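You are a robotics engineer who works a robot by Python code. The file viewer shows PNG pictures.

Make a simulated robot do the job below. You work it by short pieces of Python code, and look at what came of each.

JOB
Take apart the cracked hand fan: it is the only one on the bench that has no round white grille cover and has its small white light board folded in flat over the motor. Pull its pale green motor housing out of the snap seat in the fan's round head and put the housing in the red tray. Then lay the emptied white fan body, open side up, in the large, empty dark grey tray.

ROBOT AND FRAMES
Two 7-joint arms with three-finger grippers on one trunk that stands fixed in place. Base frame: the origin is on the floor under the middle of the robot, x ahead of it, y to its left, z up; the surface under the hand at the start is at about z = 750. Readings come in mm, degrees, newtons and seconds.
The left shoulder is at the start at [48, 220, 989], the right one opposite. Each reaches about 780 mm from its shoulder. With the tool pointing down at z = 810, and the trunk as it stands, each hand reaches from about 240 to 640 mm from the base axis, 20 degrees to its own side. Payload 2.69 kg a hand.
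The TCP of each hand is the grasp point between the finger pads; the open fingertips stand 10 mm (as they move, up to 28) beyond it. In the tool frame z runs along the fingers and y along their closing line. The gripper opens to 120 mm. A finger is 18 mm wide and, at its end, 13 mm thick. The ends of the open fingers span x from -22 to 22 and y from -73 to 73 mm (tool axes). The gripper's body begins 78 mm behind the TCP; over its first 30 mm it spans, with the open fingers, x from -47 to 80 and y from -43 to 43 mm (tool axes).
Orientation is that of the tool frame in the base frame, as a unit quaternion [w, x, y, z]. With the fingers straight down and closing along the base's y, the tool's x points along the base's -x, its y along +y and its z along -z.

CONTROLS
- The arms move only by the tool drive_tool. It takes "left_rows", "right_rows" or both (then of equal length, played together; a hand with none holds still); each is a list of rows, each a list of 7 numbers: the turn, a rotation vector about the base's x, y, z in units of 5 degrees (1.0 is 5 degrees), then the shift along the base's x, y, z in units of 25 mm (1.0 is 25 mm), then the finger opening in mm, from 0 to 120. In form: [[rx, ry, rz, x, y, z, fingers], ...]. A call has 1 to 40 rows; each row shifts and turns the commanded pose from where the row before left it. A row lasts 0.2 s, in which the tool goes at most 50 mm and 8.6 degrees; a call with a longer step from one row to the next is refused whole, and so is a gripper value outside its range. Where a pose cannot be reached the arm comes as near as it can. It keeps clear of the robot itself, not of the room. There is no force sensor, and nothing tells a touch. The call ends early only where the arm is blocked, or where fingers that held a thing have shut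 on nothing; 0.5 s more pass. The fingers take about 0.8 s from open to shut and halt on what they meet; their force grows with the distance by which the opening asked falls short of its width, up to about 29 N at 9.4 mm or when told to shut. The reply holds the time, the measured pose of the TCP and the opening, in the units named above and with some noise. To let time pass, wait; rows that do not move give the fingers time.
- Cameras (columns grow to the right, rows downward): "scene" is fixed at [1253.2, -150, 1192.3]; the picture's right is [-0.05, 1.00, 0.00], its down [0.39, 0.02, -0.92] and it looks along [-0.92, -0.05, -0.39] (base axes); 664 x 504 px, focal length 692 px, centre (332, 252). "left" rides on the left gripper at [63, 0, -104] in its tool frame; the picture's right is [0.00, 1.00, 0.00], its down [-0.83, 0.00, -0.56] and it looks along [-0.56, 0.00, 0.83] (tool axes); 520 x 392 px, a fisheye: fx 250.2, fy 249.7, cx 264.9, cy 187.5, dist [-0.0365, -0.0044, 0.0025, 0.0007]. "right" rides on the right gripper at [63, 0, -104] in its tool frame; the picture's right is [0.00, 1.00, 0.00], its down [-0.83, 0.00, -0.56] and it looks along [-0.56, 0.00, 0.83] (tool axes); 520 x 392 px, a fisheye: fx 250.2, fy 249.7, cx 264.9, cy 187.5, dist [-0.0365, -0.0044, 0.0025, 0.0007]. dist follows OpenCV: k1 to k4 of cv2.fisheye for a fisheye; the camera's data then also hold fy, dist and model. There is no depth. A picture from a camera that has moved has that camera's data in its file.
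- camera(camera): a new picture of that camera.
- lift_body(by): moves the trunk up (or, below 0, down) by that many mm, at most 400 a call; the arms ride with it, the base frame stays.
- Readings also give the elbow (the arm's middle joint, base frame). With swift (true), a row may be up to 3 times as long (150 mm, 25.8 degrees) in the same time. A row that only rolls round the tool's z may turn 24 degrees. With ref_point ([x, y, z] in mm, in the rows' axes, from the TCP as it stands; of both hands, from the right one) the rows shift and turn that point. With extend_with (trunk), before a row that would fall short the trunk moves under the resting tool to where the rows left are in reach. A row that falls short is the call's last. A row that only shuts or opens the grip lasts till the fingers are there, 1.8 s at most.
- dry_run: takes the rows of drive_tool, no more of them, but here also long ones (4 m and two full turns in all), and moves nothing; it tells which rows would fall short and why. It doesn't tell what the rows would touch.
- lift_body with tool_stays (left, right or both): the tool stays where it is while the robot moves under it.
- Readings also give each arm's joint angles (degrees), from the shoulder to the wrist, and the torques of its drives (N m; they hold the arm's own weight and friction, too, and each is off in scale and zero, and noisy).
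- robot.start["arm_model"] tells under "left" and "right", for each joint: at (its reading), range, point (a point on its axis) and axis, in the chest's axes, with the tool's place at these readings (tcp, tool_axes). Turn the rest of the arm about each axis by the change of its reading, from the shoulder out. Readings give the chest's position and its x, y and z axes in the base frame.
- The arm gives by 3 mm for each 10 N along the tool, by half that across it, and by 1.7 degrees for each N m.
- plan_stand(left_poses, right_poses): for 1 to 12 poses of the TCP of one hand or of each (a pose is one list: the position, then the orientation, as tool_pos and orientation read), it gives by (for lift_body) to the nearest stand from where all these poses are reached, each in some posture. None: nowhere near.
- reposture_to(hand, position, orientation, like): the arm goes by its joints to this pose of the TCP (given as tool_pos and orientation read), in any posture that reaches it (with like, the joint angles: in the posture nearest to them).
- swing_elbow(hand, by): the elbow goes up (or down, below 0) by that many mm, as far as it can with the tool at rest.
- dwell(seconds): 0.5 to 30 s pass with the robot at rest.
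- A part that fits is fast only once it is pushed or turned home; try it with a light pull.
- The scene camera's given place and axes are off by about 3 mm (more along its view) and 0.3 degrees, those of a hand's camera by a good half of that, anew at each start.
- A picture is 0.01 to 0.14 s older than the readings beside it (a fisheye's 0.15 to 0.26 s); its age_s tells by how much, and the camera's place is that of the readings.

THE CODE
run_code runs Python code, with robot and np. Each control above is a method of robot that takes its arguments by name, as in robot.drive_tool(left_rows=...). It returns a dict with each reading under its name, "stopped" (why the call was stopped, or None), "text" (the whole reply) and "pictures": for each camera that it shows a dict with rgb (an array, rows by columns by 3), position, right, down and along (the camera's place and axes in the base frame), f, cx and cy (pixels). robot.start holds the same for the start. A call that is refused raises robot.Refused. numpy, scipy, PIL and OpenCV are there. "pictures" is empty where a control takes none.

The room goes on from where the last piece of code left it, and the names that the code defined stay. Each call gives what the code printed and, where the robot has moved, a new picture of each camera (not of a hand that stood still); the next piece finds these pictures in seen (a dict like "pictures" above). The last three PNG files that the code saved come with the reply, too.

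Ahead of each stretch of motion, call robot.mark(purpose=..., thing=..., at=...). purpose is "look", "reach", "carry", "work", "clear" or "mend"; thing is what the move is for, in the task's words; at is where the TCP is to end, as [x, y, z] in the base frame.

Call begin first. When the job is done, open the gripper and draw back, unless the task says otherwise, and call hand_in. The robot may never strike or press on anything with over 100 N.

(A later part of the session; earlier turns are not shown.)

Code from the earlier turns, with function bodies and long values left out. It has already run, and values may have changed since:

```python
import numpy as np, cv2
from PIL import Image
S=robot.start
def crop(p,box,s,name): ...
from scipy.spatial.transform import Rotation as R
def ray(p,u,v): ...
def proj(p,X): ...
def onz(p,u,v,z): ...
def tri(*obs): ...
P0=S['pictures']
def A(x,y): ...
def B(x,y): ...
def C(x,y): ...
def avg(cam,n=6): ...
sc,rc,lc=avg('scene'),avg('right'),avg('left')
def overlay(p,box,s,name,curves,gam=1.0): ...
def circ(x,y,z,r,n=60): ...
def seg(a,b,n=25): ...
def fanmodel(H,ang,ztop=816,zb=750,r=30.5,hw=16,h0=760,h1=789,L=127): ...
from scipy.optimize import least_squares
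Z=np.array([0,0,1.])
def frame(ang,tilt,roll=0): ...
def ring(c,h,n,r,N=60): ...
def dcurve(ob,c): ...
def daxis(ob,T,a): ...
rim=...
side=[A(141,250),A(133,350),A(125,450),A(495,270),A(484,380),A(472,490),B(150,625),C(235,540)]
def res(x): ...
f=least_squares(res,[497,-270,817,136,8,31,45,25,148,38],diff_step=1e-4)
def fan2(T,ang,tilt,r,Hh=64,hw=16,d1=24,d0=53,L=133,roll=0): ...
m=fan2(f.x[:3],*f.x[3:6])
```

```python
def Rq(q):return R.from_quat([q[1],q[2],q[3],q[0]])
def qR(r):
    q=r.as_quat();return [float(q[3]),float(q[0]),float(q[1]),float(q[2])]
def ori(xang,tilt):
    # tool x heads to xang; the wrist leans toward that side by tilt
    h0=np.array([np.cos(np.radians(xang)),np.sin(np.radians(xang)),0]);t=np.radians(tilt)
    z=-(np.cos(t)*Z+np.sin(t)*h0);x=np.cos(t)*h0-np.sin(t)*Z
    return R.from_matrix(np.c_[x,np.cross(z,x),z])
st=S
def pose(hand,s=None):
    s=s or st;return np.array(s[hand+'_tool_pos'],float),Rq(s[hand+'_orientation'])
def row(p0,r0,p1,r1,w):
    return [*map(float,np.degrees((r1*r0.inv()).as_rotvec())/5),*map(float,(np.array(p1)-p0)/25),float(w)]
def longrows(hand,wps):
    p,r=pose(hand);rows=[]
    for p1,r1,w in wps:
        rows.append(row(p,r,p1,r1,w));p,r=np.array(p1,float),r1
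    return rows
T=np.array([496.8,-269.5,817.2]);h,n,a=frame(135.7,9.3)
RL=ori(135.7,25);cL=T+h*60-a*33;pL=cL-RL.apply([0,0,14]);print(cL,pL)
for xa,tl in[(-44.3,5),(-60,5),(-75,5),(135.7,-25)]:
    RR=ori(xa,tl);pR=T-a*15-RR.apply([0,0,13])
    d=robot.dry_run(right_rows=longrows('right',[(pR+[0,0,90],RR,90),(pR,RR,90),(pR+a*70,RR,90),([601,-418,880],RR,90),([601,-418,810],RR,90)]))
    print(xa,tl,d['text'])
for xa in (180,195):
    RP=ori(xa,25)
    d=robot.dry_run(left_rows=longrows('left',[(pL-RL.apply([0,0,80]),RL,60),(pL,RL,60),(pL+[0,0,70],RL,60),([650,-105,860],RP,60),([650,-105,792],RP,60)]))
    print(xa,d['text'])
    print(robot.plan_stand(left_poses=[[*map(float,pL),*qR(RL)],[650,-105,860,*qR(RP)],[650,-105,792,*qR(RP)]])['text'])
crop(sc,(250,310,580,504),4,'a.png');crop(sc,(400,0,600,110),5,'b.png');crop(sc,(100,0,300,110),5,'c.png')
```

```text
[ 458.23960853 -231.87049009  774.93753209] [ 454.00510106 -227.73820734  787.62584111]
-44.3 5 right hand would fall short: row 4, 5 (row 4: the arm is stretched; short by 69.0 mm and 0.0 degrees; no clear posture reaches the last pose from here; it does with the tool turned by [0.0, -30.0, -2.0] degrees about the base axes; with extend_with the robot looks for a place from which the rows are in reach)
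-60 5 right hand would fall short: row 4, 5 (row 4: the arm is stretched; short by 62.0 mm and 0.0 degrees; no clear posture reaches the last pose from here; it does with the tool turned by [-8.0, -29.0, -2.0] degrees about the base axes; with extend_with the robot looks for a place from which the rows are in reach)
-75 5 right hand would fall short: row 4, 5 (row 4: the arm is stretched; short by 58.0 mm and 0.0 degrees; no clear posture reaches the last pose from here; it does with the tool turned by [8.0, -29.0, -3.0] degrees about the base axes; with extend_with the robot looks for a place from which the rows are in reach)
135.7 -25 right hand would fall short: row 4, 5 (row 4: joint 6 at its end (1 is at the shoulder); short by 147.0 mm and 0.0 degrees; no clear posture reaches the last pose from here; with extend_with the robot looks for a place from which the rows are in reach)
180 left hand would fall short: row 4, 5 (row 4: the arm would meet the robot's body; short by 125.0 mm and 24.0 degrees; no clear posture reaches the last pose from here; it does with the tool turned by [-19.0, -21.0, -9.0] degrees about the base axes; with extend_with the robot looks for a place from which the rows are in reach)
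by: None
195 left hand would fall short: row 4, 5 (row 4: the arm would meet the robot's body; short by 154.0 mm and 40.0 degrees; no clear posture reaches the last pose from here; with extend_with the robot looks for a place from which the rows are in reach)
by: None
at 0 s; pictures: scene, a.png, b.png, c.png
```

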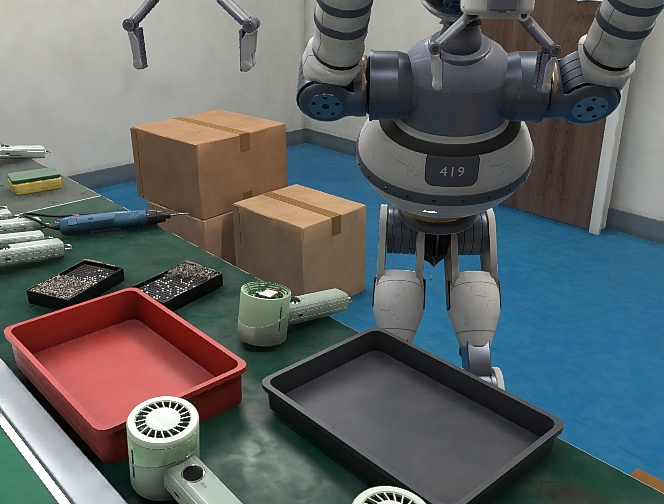

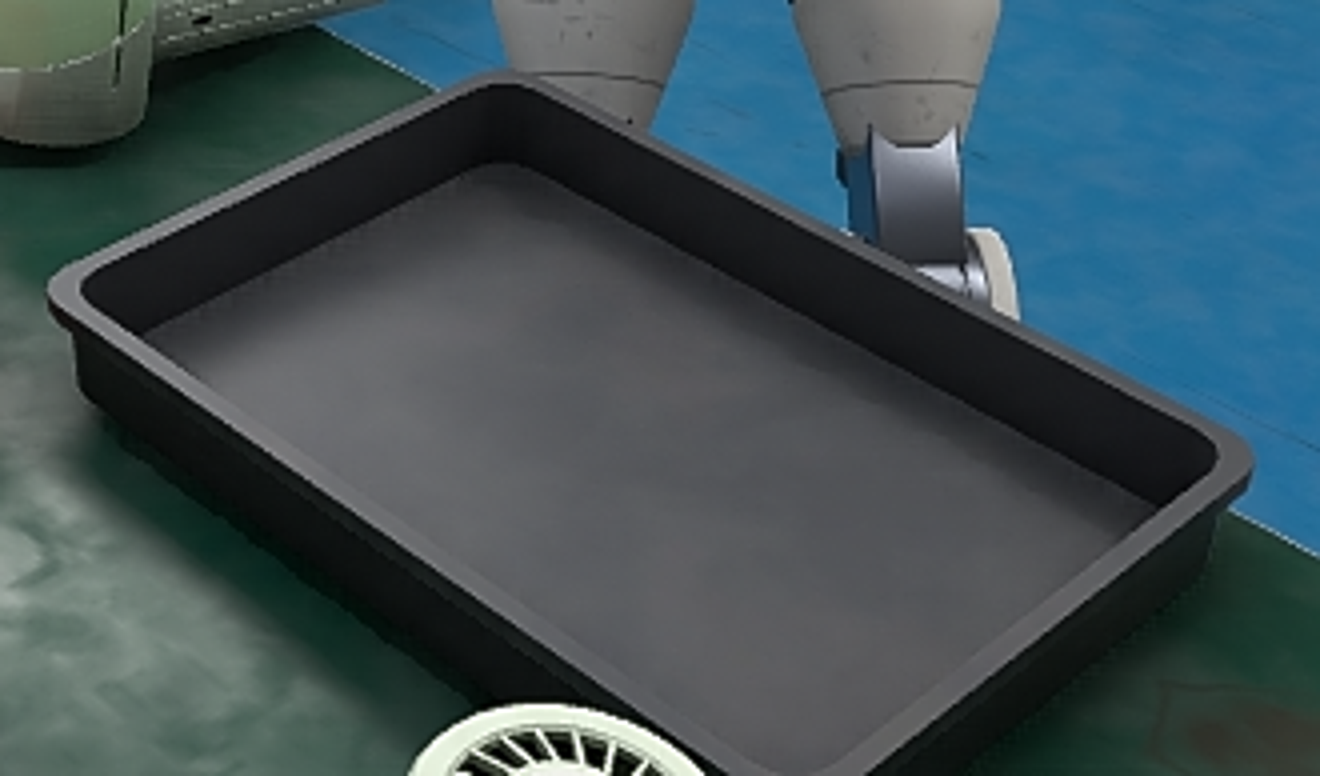

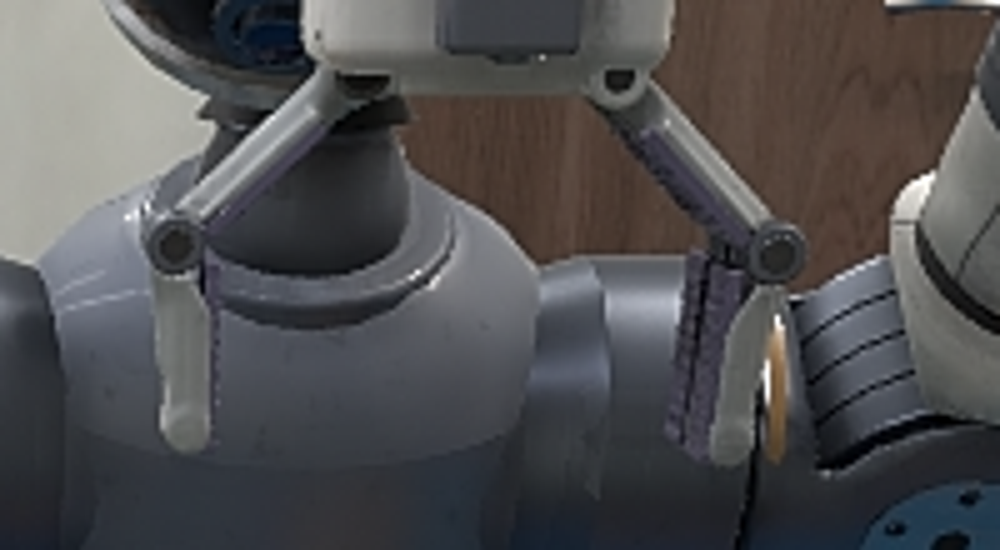

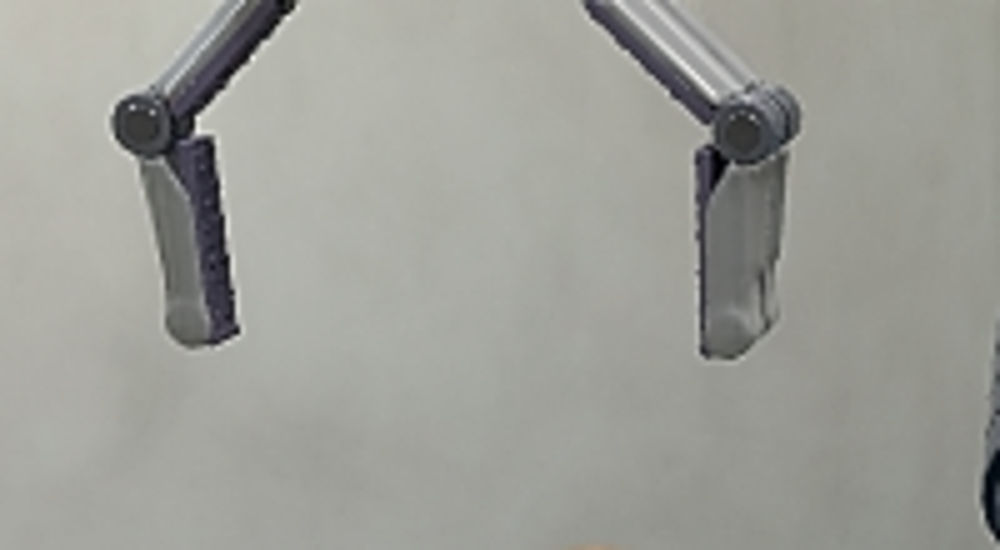

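```python
def G(x,y):return (sc,250+x/4-.5,310+y/4-.5)
e1=np.array([1,1,0])/2**.5;e2=np.array([-1,1,0])/2**.5
def E(p):return np.round([p@e1,p@e2],1)
print('grey floor edges');
for q in[(150,333),(460,178),(560,178),(1155,507)]:print(q,E(onz(*G(*q),753)))
print('grey inner rim')
for q in[(110,265),(470,92),(550,92),(1190,422),(1200,480),(830,765),(730,755),(100,308)]:print(q,E(onz(*G(*q),782)))
print('red outer corners',[E(np.array([*p,0])) for p in[(452,-447.6),(634,-270),(750,-387),(568,-567)]])
import time;t0=time.time()
for z in(600,700,790,900,1000):
    out=[]
    for x in(600,625,650,675,700,750):
        r=robot.plan_stand(left_poses=[[x,220,z,*qR(ori(180,0))]]);out.append(r.get('by'))
    print(z,out,time.time()-t0)
```

```text
grey floor edges
(150, 333) [ 274.3 -601. ]
(460, 178) [ 274.  -481.4]
(560, 178) [ 294.1 -459.1]
(1155, 507) [ 500.8 -462.3]
grey inner rim
(110, 265) [ 276.1 -615.1]
(470, 92) [ 274.9 -478.9]
(550, 92) [ 290.8 -461.3]
(1190, 422) [ 506.8 -462.5]
(1200, 480) [ 520.8 -480.6]
(830, 765) [ 520.8 -619.3]
(730, 755) [ 505.2 -632.3]
(100, 308) [ 290.2 -629.4]
red outer corners [array([   3.1, -636.1]), array([ 257.4, -639.2]), array([ 256.7, -804. ]), array([ 7.000e-01, -8.026e+02])]
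600 [-300.0, -300.0, None, None, None, None] 0.4537203311920166
700 [-200.0, None, None, None, None, None] 0.8295180797576904
790 [None, None, None, None, None, None] 1.2037122249603271
900 [None, None, None, None, None, None] 1.641329288482666
1000 [None, None, None, None, None, None] 2.0328853130340576
at 0 s; pictures: scene
```

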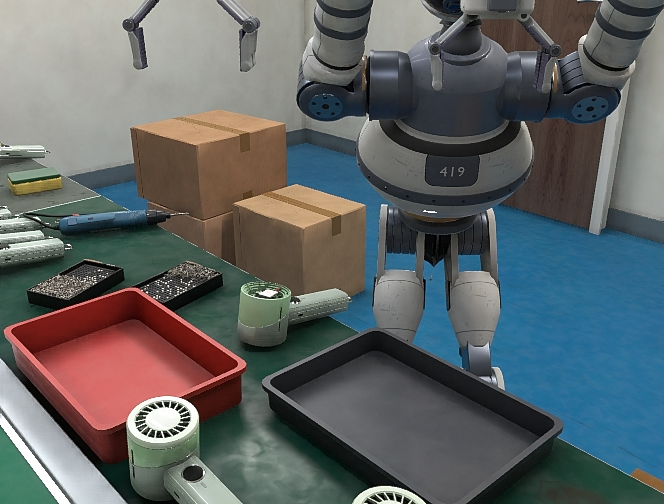

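```python
def W(a1,a2,z):return e1*a1+e2*a2+Z*z
def ps(hand,p,r):
    return robot.plan_stand(**{hand+'_poses':[[*map(float,p),*qR(r)]]}).get('by')
print('left placing')
for r0 in(60,80,100):
    for phi in(45,52):
        s,c=np.sin(np.radians(phi)),np.cos(np.radians(phi))
        e2h=-461-10-(138*s+12);e1h=274+14+(138*c+12)
        p=W(e1h-r0*c,e2h+r0*s,790)
        print(r0,phi,p.round(),[(th,ps('left',p,ori(225-phi,th))) for th in(25,35,45,55)])
print('right placing')
for (a1,a2) in[(380,-515),(385,-530),(400,-546)]:
    for hd in(210,225):
        print(a1,a2,hd,[(th,ps('right',W(a1,a2,790),ori(hd,th)),ps('right',W(a1,a2,790),ori(hd-180,-th))) for th in(15,20,25,30)])
print('red')
for (a1,a2) in[(60,-695),(80,-700),(100,-705),(128,-720)]:
    print(a1,a2,W(a1,a2,810).round(),[(th,ps('right',W(a1,a2,810),ori(-44,th)),ps('right',W(a1,a2,865),ori(-44,th))) for th in(5,0,-5,-10,-15,-20)])
```

```text
left placing
60 45 [ 632. -129.  790.] [(25, None), (35, None), (45, None), (55, -200.0)]
60 52 [ 631. -139.  790.] [(25, None), (35, None), (45, None), (55, -100.0)]
80 45 [ 612. -129.  790.] [(25, None), (35, None), (45, -200.0), (55, -100.0)]
80 52 [ 611. -136.  790.] [(25, None), (35, None), (45, -100.0), (55, -100.0)]
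100 45 [ 592. -129.  790.] [(25, None), (35, None), (45, -100.0), (55, -100.0)]
100 52 [ 591. -134.  790.] [(25, None), (35, -100.0), (45, -100.0), (55, -100.0)]
right placing
380 -515 210 [(15, None, None), (20, -100.0, -100.0), (25, -100.0, -100.0), (30, -100.0, -100.0)]
380 -515 225 [(15, None, None), (20, -100.0, -100.0), (25, -100.0, -100.0), (30, -100.0, -100.0)]
385 -530 210 [(15, None, None), (20, -100.0, -100.0), (25, -100.0, -100.0), (30, -100.0, -100.0)]
385 -530 225 [(15, None, None), (20, None, None), (25, -100.0, -100.0), (30, -100.0, -100.0)]
400 -546 210 [(15, None, None), (20, None, None), (25, None, None), (30, -100.0, -100.0)]
400 -546 225 [(15, None, None), (20, None, None), (25, None, None), (30, -100.0, -100.0)]
red
60 -695 [ 534. -449.  810.] [(5, None, None), (0, None, None), (-5, 0.0, 0.0), (-10, 0.0, 0.0), (-15, 0.0, 0.0), (-20, 0.0, 0.0)]
80 -700 [ 552. -438.  810.] [(5, None, None), (0, None, None), (-5, 0.0, None), (-10, 0.0, 0.0), (-15, 0.0, 0.0), (-20, 0.0, 0.0)]
100 -705 [ 569. -428.  810.] [(5, None, None), (0, None, None), (-5, None, None), (-10, 0.0, 0.0), (-15, 0.0, 0.0), (-20, 0.0, 0.0)]
128 -720 [ 600. -419.  810.] [(5, None, None), (0, None, None), (-5, None, None), (-10, None, None), (-15, -100.0, None), (-20, 0.0, 0.0)]
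at 0 s; pictures: scene
```

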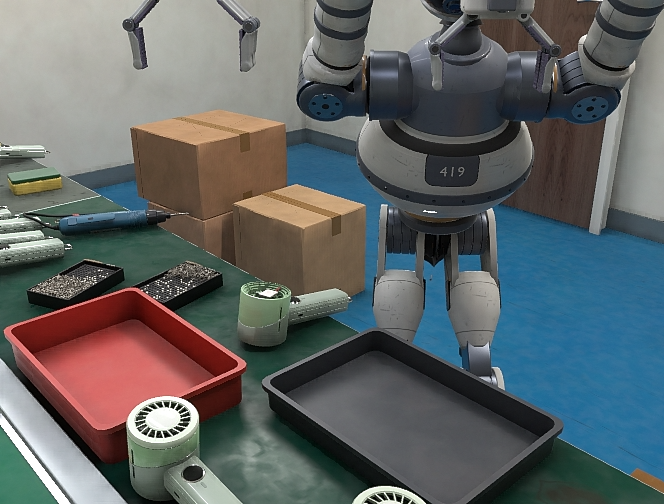

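```python
RR=ori(-44.3,3);pR=T-a*15-RR.apply([0,0,13])
def seq(a1,a2,hd,th,r0=62):
    RB=ori(135.7,th);pB=T+h*r0-a*33-RB.apply([0,0,14]);RP=ori(hd,th);RD=ori(190,12)
    return [(pR+[0,0,90],RR,90),(pR,RR,90),(pR+a*70,RR,90),(W(90,-705,870),RD,90),(W(90,-705,805),RD,90),(W(90,-705,870),RD,90),(pB-RB.apply([0,0,70]),RB,60),(pB,RB,60),(pB+Z*60,RB,60),(W(a1,a2,850),RP,60),(W(a1,a2,790),RP,60)]
for c in[(380,-515,215,20),(380,-520,215,25),(385,-530,215,25),(375,-530,200,25),(385,-530,215,30),(375,-525,205,30)]:
    print(c,robot.dry_run(right_rows=longrows('right',seq(*c)))['text'])
```

```text
(380, -515, 215, 20) every row is in reach
(380, -520, 215, 25) every row is in reach
(385, -530, 215, 25) every row is in reach
(375, -530, 200, 25) every row is in reach
(385, -530, 215, 30) every row is in reach
(375, -525, 205, 30) every row is in reach
at 0 s; pictures: scene
```

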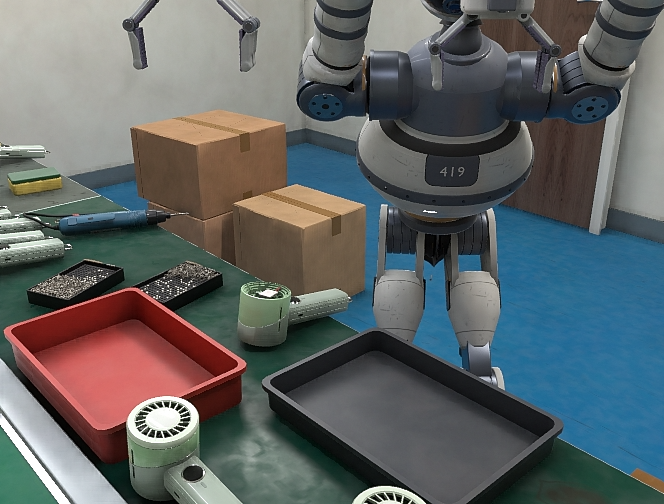

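```python
for r0 in(62,72):
    for phi in(45,50):
        s,c=np.sin(np.radians(phi)),np.cos(np.radians(phi))
        e2h=-461-11-(138*s+12);e1h=274+16+(138*c+12)
        p=W(e1h-r0*c,e2h+r0*s,790)
        for th in(35,40,45):
            RL=ori(135.7,th);RP=ori(225-phi,th)
            print(r0,phi,th,robot.dry_run(left_rows=longrows('left',[(pL-RL.apply([0,0,80]),RL,60),(pL,RL,60),(pL+Z*50,RL,60),(p+Z*45,RP,60),(p,RP,60)]))['text'][:190])
```

```text
62 45 35 left hand would fall short: row 4, 5 (row 4: the arm would meet the robot's body; short by 44.0 mm and 9.0 degrees; no clear posture reaches the last pose from here; it does with the tool tu
62 45 40 left hand would fall short: row 4, 5 (row 4: the arm would meet the robot's body; short by 23.0 mm and 5.0 degrees; no clear posture reaches the last pose from here; it does with the tool tu
62 45 45 left hand would fall short: row 4 (row 4: the arm would meet the robot's body; short by 7.0 mm and 2.0 degrees; another posture of the arm reaches the last pose; with extend_with the robot l
62 50 35 left hand would fall short: row 4, 5 (row 4: the arm would meet the robot's body; short by 50.0 mm and 10.0 degrees; no clear posture reaches the last pose from here; it does with the tool t
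62 50 40 left hand would fall short: row 4, 5 (row 4: joint 2 at its end (1 is at the shoulder); short by 10.0 mm and 2.0 degrees; the last pose is in reach with the trunk moved by -200.0 mm; with ex
62 50 45 every row is in reach
72 45 35 left hand would fall short: row 4, 5 (row 4: the arm would meet the robot's body; short by 33.0 mm and 7.0 degrees; no clear posture reaches the last pose from here; it does with the tool tu
72 45 40 left hand would fall short: row 4, 5 (row 4: the arm would meet the robot's body; short by 11.0 mm and 2.0 degrees; another posture of the arm reaches the last pose; with extend_with the rob
72 45 45 every row is in reach
72 50 35 left hand would fall short: row 4, 5 (row 4: the arm would meet the robot's body; short by 19.0 mm and 4.0 degrees; no clear posture reaches the last pose from here; it does with the tool tu
72 50 40 every row is in reach
72 50 45 every row is in reach
at 0 s; pictures: scene
```

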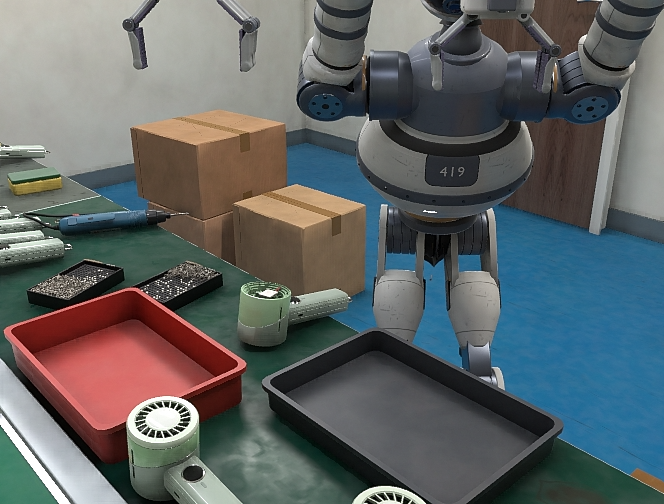

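```python
from scipy.ndimage import gaussian_filter1d
def path(hand,wps,N=None,v=35,om=6,rnd=10):
    p,r=pose(hand);w=cmdw[hand];Ps=[p];Qs=[r.as_quat()];Ws=[w];ds=[]
    for p1,r1,w1 in wps:
        p1=np.array(p1,float);rv=(r1*r.inv()).as_rotvec()
        L=max(np.linalg.norm(p1-p),np.degrees(np.linalg.norm(rv))*v/om,1);k=int(np.ceil(L))
        for i in range(1,k+1):
            t=i/k;Ps.append(p+(p1-p)*t);q=(R.from_rotvec(rv*t)*r).as_quat()
            Qs.append(q if q@Qs[-1]>0 else -q);Ws.append(w+(w1-w)*t)
        p,r,w=p1,r1,w1
    X=np.c_[Ps,Qs,Ws];M=len(X)
    if len(wps)>1 and rnd>0:
        k=min(M-1,4*rnd);Y=np.r_[2*X[0]-X[k:0:-1],X,2*X[-1]-X[-2:-k-2:-1]]
        X2=gaussian_filter1d(Y,rnd,axis=0,mode='nearest')[k:k+M];X2[0]=X[0];X2[-1]=X[-1];X=X2
    if N is None:N=max(2,int(np.ceil(1.35*M/v)))
    t=np.linspace(0,1,N+1);s=(0.35*t+0.65*(3*t**2-2*t**3))*(M-1)
    Y=np.array([np.interp(s,np.arange(M),X[:,j]) for j in range(8)]).T
    return [row(Y[i,:3],R.from_quat(Y[i,3:7]),Y[i+1,:3],R.from_quat(Y[i+1,3:7]),np.clip(round(Y[i+1,7],2),0,120)) for i in range(N)]
cmdw={'left':120,'right':120}
def go(**k):
    global st
    st=robot.drive_tool(**k)
    for hd in cmdw:
        if hd+'_rows' in k:cmdw[hd]=k[hd+'_rows'][-1][6]
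    print(st['text']);return st
RL=ori(135.7,44);cL=T+h*61-a*33;pL=cL-RL.apply([0,0,19.5])
RR=ori(135.7,5);pR=T-a*25-RR.apply([0,0,26.7])
print(pL,pR)
preL=pL-RL.apply([0,0,45])+Z*20;preR=pR+a*75
lr=path('left',[(preL+[-25,25,45],RL,70),(preL,RL,62)],N=13);rr=path('right',[(preR+a*35,RR,98),(preR,RR,92)],N=13)
d=robot.dry_run(left_rows=lr,right_rows=rr);print(d['text'])
if 'every row' in d['text']:
    robot.mark(purpose='reach',thing='cracked hand fan: handle (left hand) and motor housing (right hand)',at=[*map(float,pL)])
    go(left_rows=lr,right_rows=rr)
```

```text
[ 447.83866508 -221.7206345   788.80305438] [ 498.02600827 -270.69641136  819.12700553]
every row is in reach
time_s: 3.4
left_tool_pos: [425.2, -200.2, 840.1]
left_orientation: [0.346, 0.351, 0.859, -0.14]
left_width: 61.3
left_joint angles: [137.5, -6.6, 71.5, 97.5, -115.6, -47.7, 78.3]
left_joint torques: [12.37, 4.04, 6.5, -3.0, -0.81, 0.14, -0.04]
left_elbow: [316.8, 160.0, 1091.6]
right_tool_pos: [491.7, -263.2, 893.2]
right_orientation: [0.04, 0.377, 0.925, -0.014]
right_width: 91.1
right_joint angles: [164.7, -20.2, -32.1, 86.2, 36.0, -64.3, 14.4]
right_joint torques: [10.29, -0.06, -3.5, -3.69, -0.06, 0.19, 0.01]
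right_elbow: [240.6, -134.4, 1187.6]
left joints allow a turn about the tool's z of: [280.0, -140.0]
right joints allow a turn about the tool's z of: [160.0, -200.0]
trunk travel left (down, up): [-359.0, 79.0]
chest position: [29.0, -1.0, 996.9]
chest axes: [[0.9093, 0.0, -0.4162], [0.0, 1.0, 0.0], [0.4162, 0.0, 0.9093]]
at 3 s; pictures: scene, right, left
```

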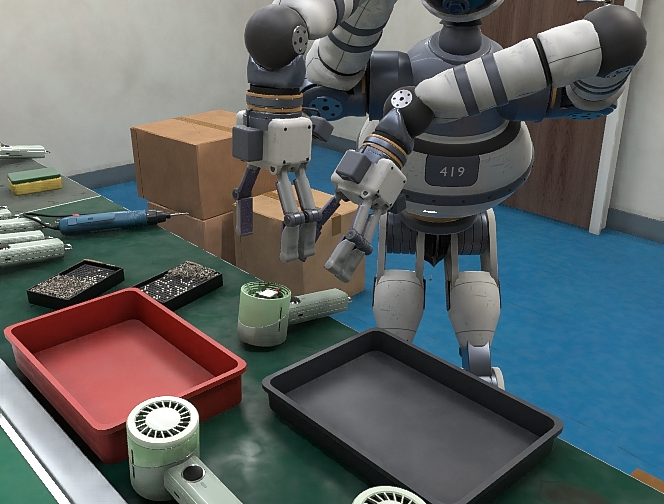

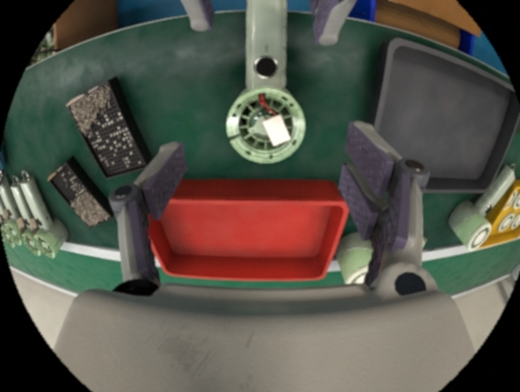

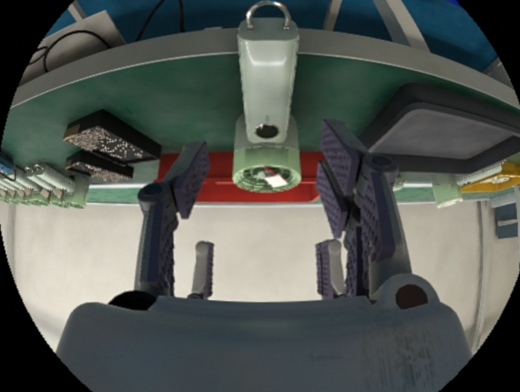

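```python
sc1,rc1,lc1=avg('scene',4),avg('right',4),avg('left',4)
m=fan2(T,135.7,9.3,31,Hh=63,hw=16.5,d1=19,d0=47)
overlay(sc1,(220,90,440,360),5,'a.png',[],.8);overlay(rc1,(200,0,330,180),6,'b.png',m);overlay(lc1,(200,0,340,210),6,'c.png',m,.8)
```

```text
at 3 s; pictures: a.png, b.png, c.png
```

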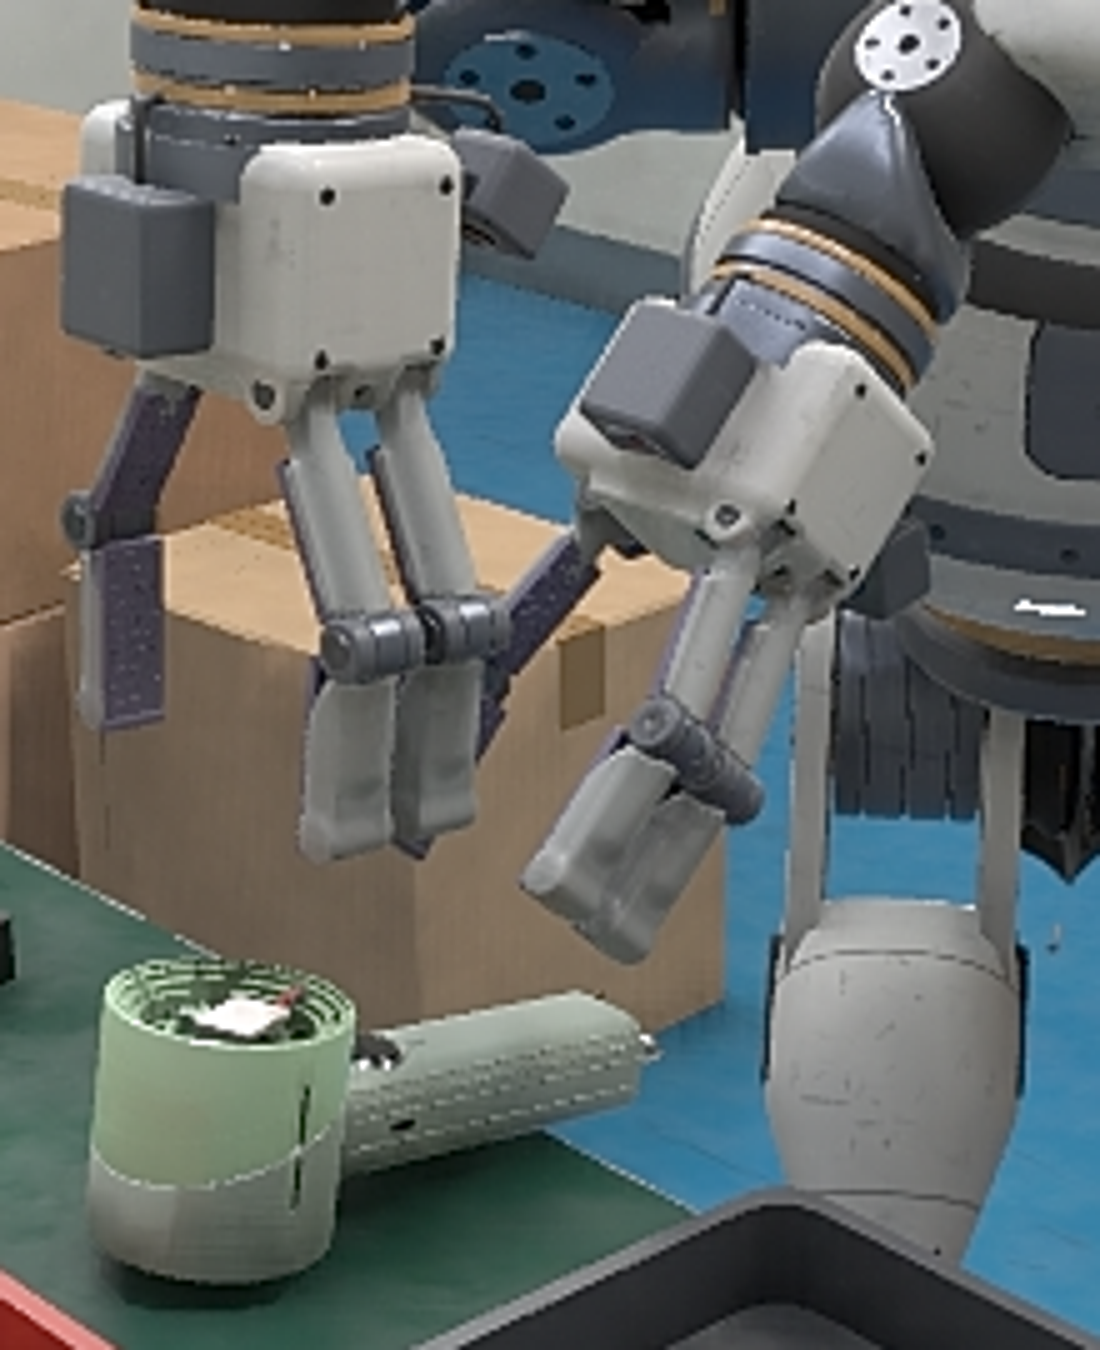

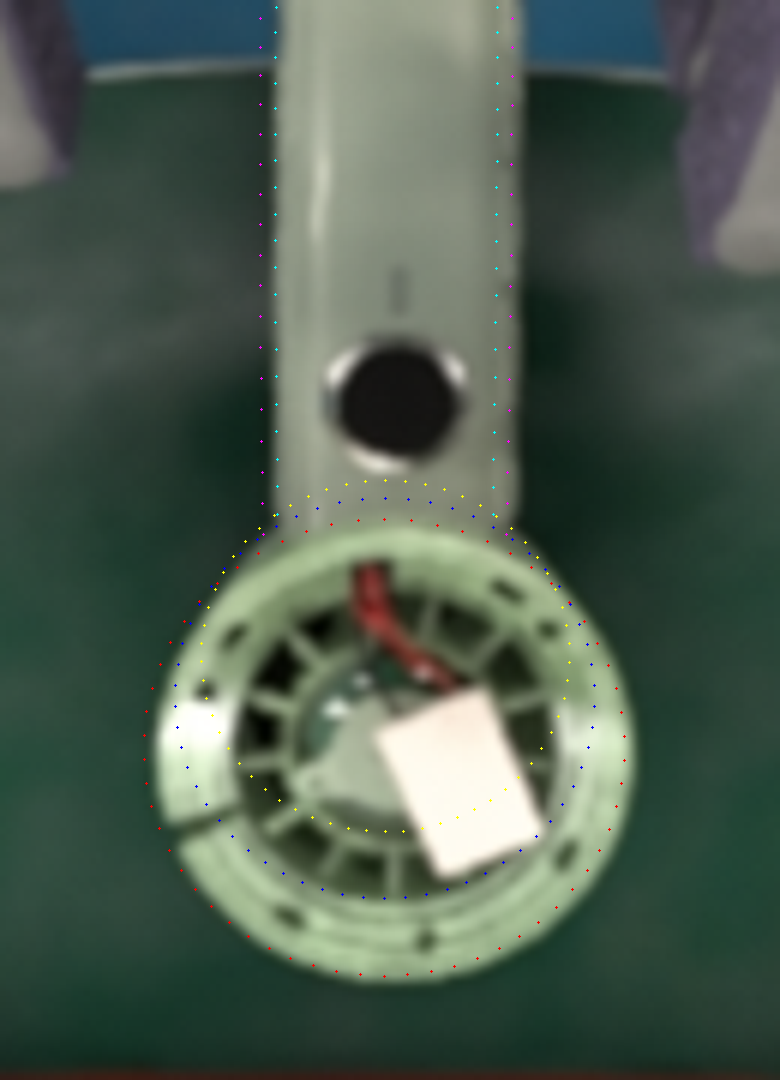

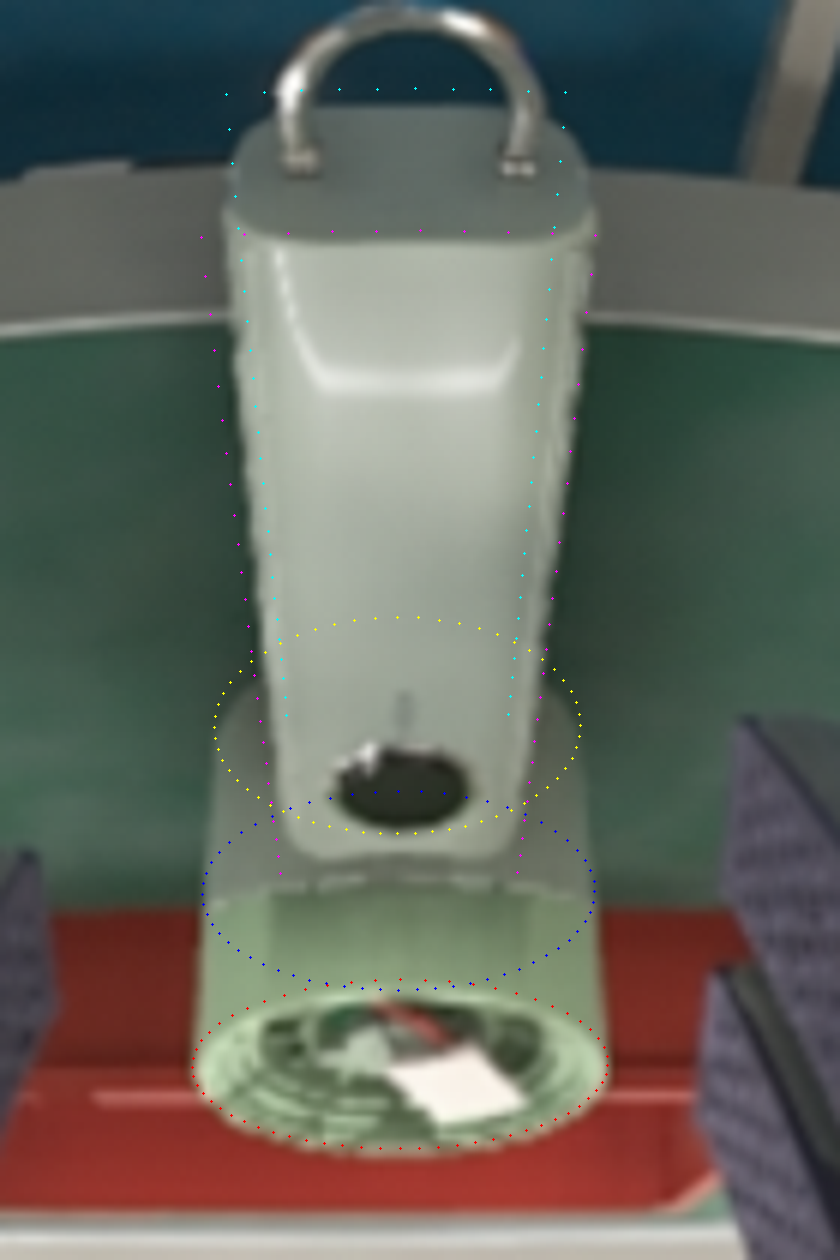

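```python
def B1(x,y):return (rc1,200+x/6-.5,y/6-.5)
def C1(x,y):return (lc1,200+x/6-.5,y/6-.5)
edge=[B1(150,74),B1(600,78),C1(100,328),C1(720,330),A(800,412),A(950,494),B(450,100),B(720,440),C(300,82),C(760,452)]
for z in(748,750,752,754):print(z,[E(onz(*o,z))[1] for o in edge])
print('T in E',E(T))
print('btn',tri(B1(397,402),C1(402,790),A(520,275)),T+h*47-a*19)
print('mark',tri(B1(399,290),C1(404,712)),'board corner',tri(B1(446,877),C1(440,1125)),tri(B1(544,830),C1(528,1101)))
# gap between the hands
def boxpts(x,y,z,N=12):
    g=np.meshgrid(np.linspace(*x,N),np.linspace(*y,N),np.linspace(*z,N));return np.c_[[k.ravel() for k in g]].T
def handpts(p,r,w):
    cam=np.array([63,0,-104])+boxpts((-20,20),(-20,20),(-28,0))@np.array([[-.83,0,-.56],[0,1,0],[-.56,0,.83]])
    P=[boxpts((-47,-20),(-20,20),(-135,-80)),boxpts((-28,28),(-43,43),(-140,-75)),boxpts((-38,38),(-38,38),(-250,-140)),cam,
       boxpts((-22,22),(w/2,w/2+18),(-46,28)),boxpts((-10,10),(-w/2-18,-w/2),(-46,28)),boxpts((-22,22),(22,max(40,w/2+18)),(-78,-40)),boxpts((-10,10),(-max(40,w/2+18),-22),(-78,-40))]
    return p+r.apply(np.vstack(P))
from scipy.spatial import cKDTree
for tau in(0,5,7,9):
    RR=ori(135.7,tau);pR=T-a*22-RR.apply([0,0,26.7])
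    HL=handpts(pL,RL,33);HR=handpts(pR,RR,62);d,i=cKDTree(HL).query(HR);j=d.argmin();up=HR[:,2]>870
    print(tau,d.min().round(1),HR[j].round(),d[up].min().round(1))
```

```text
748 [np.float64(-450.5), np.float64(-450.6), np.float64(-455.3), np.float64(-455.0), np.float64(-442.6), np.float64(-443.3), np.float64(-451.7), np.float64(-450.9), np.float64(-454.4), np.float64(-453.0)]
750 [np.float64(-450.6), np.float64(-450.7), np.float64(-453.3), np.float64(-452.9), np.float64(-445.0), np.float64(-445.7), np.float64(-451.9), np.float64(-451.1), np.float64(-453.1), np.float64(-451.7)]
752 [np.float64(-450.7), np.float64(-450.8), np.float64(-451.2), np.float64(-450.8), np.float64(-447.5), np.float64(-448.2), np.float64(-452.1), np.float64(-451.3), np.float64(-451.8), np.float64(-450.4)]
754 [np.float64(-450.8), np.float64(-450.8), np.float64(-449.1), np.float64(-448.7), np.float64(-450.0), np.float64(-450.7), np.float64(-452.3), np.float64(-451.5), np.float64(-450.5), np.float64(-449.1)]
T in E [ 160.7 -541.9]
btn (array([ 467.1, -238.8,  790.8]), [0.9, 0.9, 0.8]) [ 465.80209805 -239.25041451  790.8543618 ]
mark (array([ 456.6, -228.6,  786.8]), [0.6, 0.6]) board corner (array([ 512.9, -275.2,  821.5]), [0.9, 0.9]) (array([ 517.9, -261.6,  819.1]), [0.5, 0.5])
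0 17.9 [ 506. -233.  794.] 35.2
5 17.1 [ 505. -235.  792.] 22.9
7 16.8 [ 507. -233.  792.] 17.9
9 12.8 [ 417. -215.  903.] 12.8
at 3 s; pictures: none, as the robot has not moved
```

```python
T=np.array([497.6,-269.0,817.4]);h,n,a=frame(135.5,9.8)
RL=ori(135.5,44);pL=T+h*60-a*33-RL.apply([0,0,20]);pL[2]=790
RR=ori(135.5,7);pR=T-a*21.5-RR.apply([0,0,26.7])+e1*0.3
print(pL,pR)
lr=path('left',[(pL,RL,52)],N=5);rr=path('right',[(pR,RR,82)],N=5)
d=robot.dry_run(left_rows=lr,right_rows=rr);print(d['text'])
if 'every row' in d['text']:
    robot.mark(purpose='reach',thing='cracked hand fan: handle (left hand) and motor housing (right hand)',at=[*map(float,pL)])
    go(left_rows=lr+[[0]*6+[0]],right_rows=rr+[[0]*6+[82]])
    sc2,rc2,lc2=avg('scene',3),avg('right',3),avg('left',3)
    m=fan2(T,135.5,9.8,31,Hh=63,hw=16.5,d1=19,d0=47)
    overlay(sc2,(220,160,420,370),5,'a.png',[],.8);overlay(rc2,(100,0,440,300),3,'b.png',m[:1]);overlay(lc2,(100,0,440,320),3,'c.png',m[:1],.8)
```

```text
[ 449.52640059 -221.75820543  790.        ] [ 498.10142125 -269.07215169  822.71471243]
every row is in reach
time_s: 5.7
left_tool_pos: [449.0, -220.4, 790.7]
left_orientation: [0.347, 0.351, 0.858, -0.144]
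left_width: 33.2
left_joint angles: [129.9, -11.8, 66.6, 87.0, -120.2, -42.9, 77.3]
left_joint torques: [12.67, 2.41, 6.55, -2.72, -0.79, 0.24, -0.01]
left_elbow: [319.0, 134.1, 1054.0]
right_tool_pos: [496.9, -267.8, 822.8]
right_orientation: [0.056, 0.377, 0.924, -0.026]
right_width: 82.3
right_joint angles: [159.5, -17.4, -25.7, 90.7, 34.0, -49.6, 16.0]
right_joint torques: [10.55, -0.1, -3.21, -3.81, -0.1, 0.26, 0.01]
right_elbow: [268.1, -142.7, 1171.6]
left joints allow a turn about the tool's z of: [70.0, -140.0]
right joints allow a turn about the tool's z of: [160.0, -250.0]
trunk travel left (down, up): [-359.0, 79.0]
chest position: [30.3, 0.7, 997.4]
chest axes: [[0.9099, 0.0, -0.4148], [0.0, 1.0, 0.0], [0.4148, 0.0, 0.9099]]
at 6 s; pictures: scene, right, left, a.png, b.png, c.png
```

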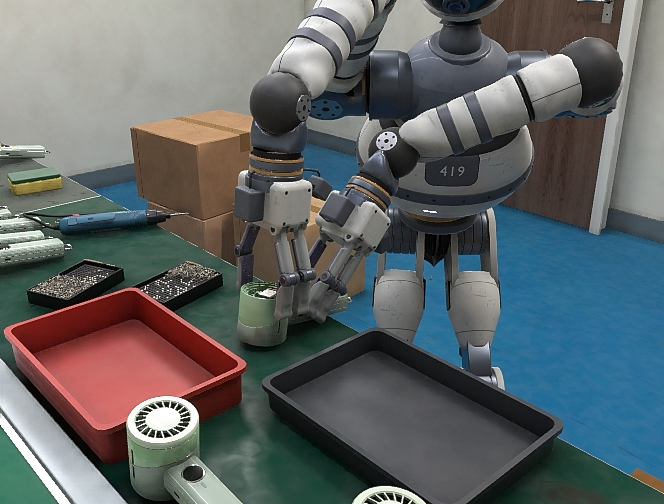

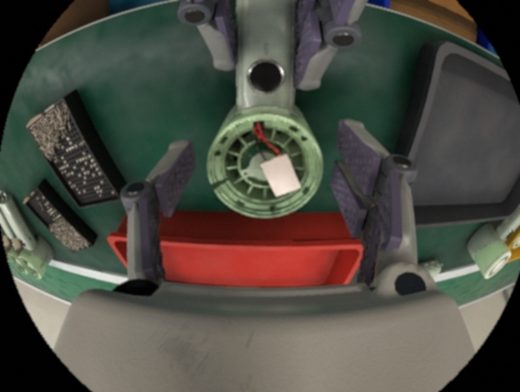

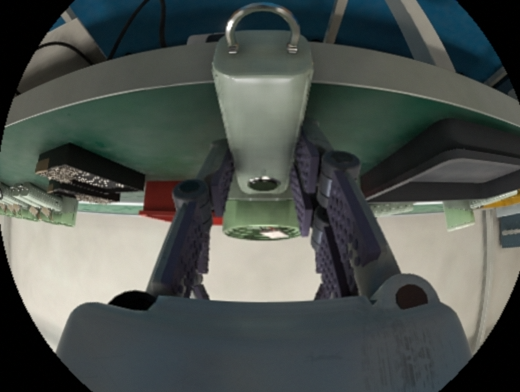

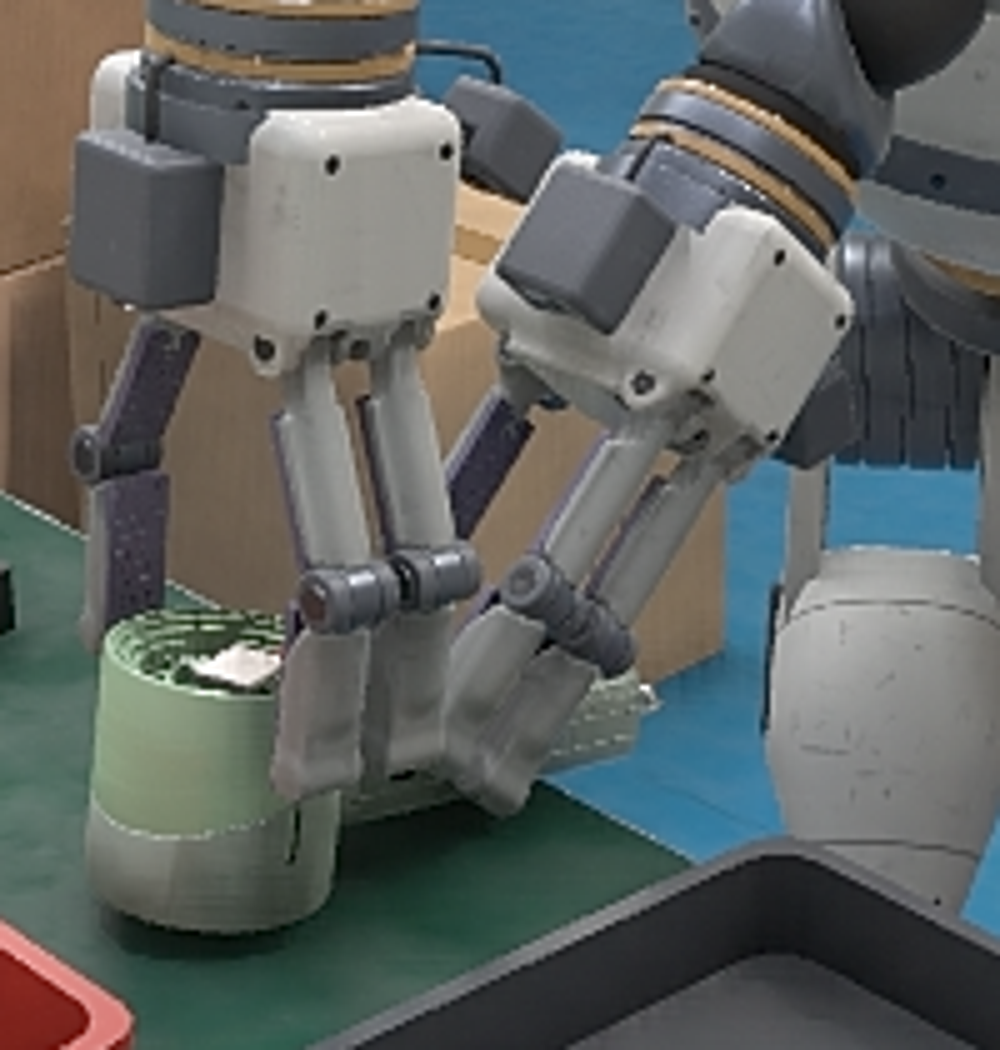

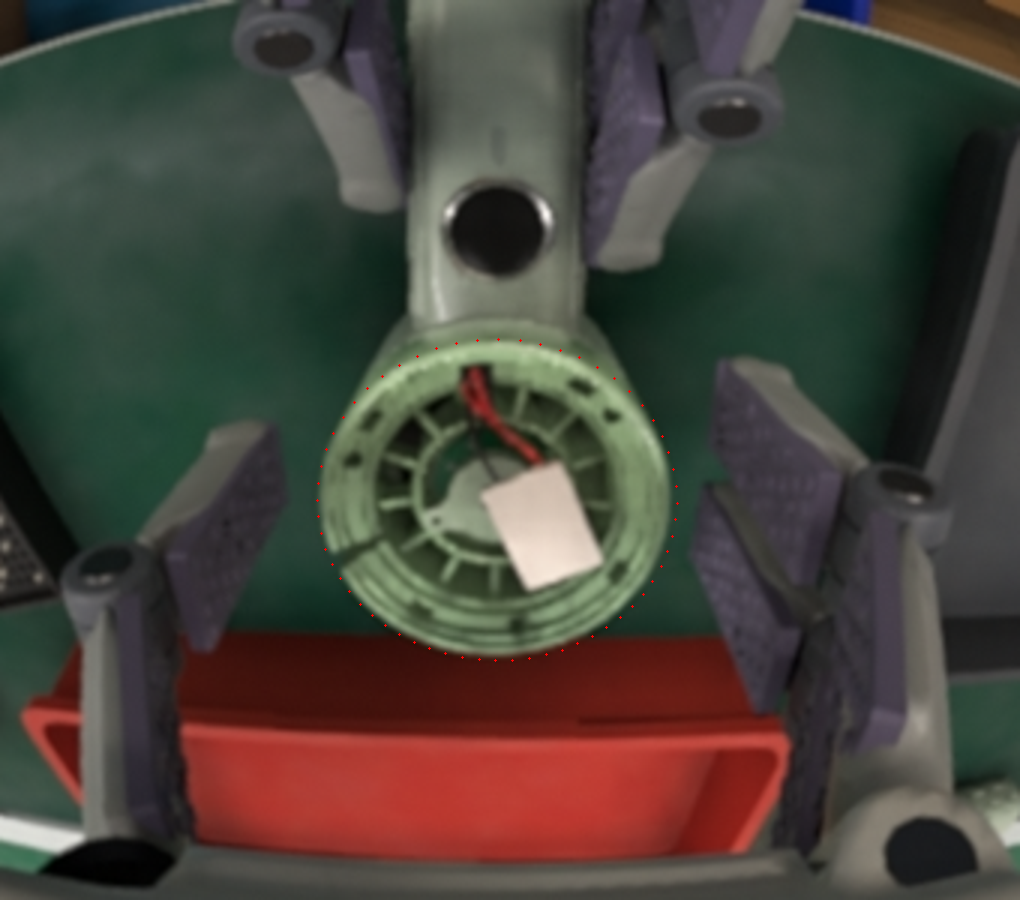

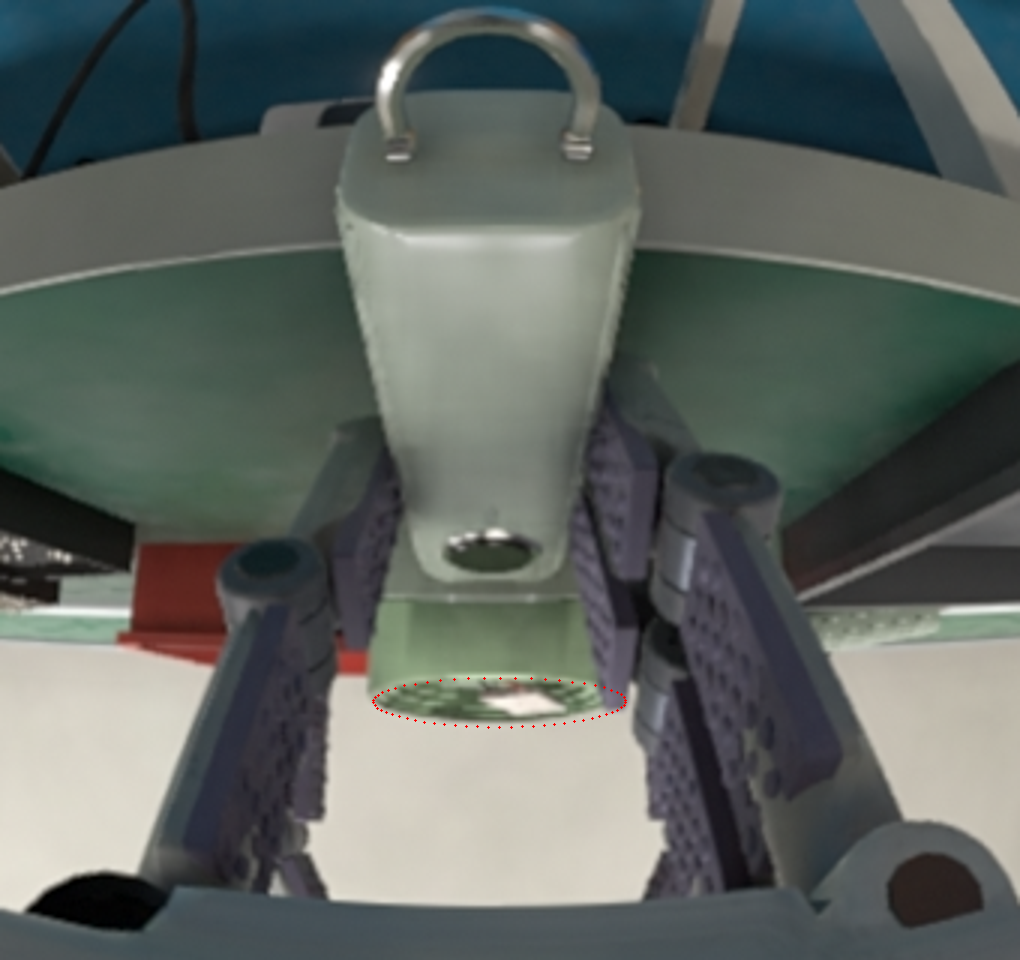

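```python
robot.mark(purpose='reach',thing='pale green motor housing',at=[*map(float,pR)])
go(right_rows=[[0]*6+[0]])
sc3,rc3,lc3=avg('scene',3),avg('right',3),avg('left',3)
overlay(sc3,(220,260,370,370),7,'a.png',[],.8);overlay(rc3,(100,0,440,300),3,'b.png',m[:1])
```

```text
time_s: 7.0
left_tool_pos: [448.9, -220.5, 790.7]
left_orientation: [0.347, 0.351, 0.858, -0.144]
left_width: 33.2
left_joint angles: [129.9, -11.8, 66.6, 87.0, -120.2, -42.9, 77.3]
left_joint torques: [12.48, 3.19, 6.49, -2.78, -0.71, 0.2, -0.02]
left_elbow: [319.0, 134.1, 1054.0]
right_tool_pos: [497.1, -267.7, 823.0]
right_orientation: [0.057, 0.377, 0.924, -0.025]
right_width: 59.9
right_joint angles: [159.6, -17.4, -25.6, 90.7, 34.0, -49.6, 16.0]
right_joint torques: [10.16, 0.14, -3.02, -3.69, -0.05, 0.23, 0.03]
right_elbow: [268.1, -142.7, 1171.6]
right joints allow a turn about the tool's z of: [160.0, -250.0]
trunk travel left (down, up): [-359.0, 79.0]
chest position: [30.3, 0.7, 997.4]
chest axes: [[0.9099, 0.0, -0.4148], [0.0, 1.0, 0.0], [0.4148, 0.0, 0.9099]]
at 7 s; pictures: scene, right, a.png, b.png
```

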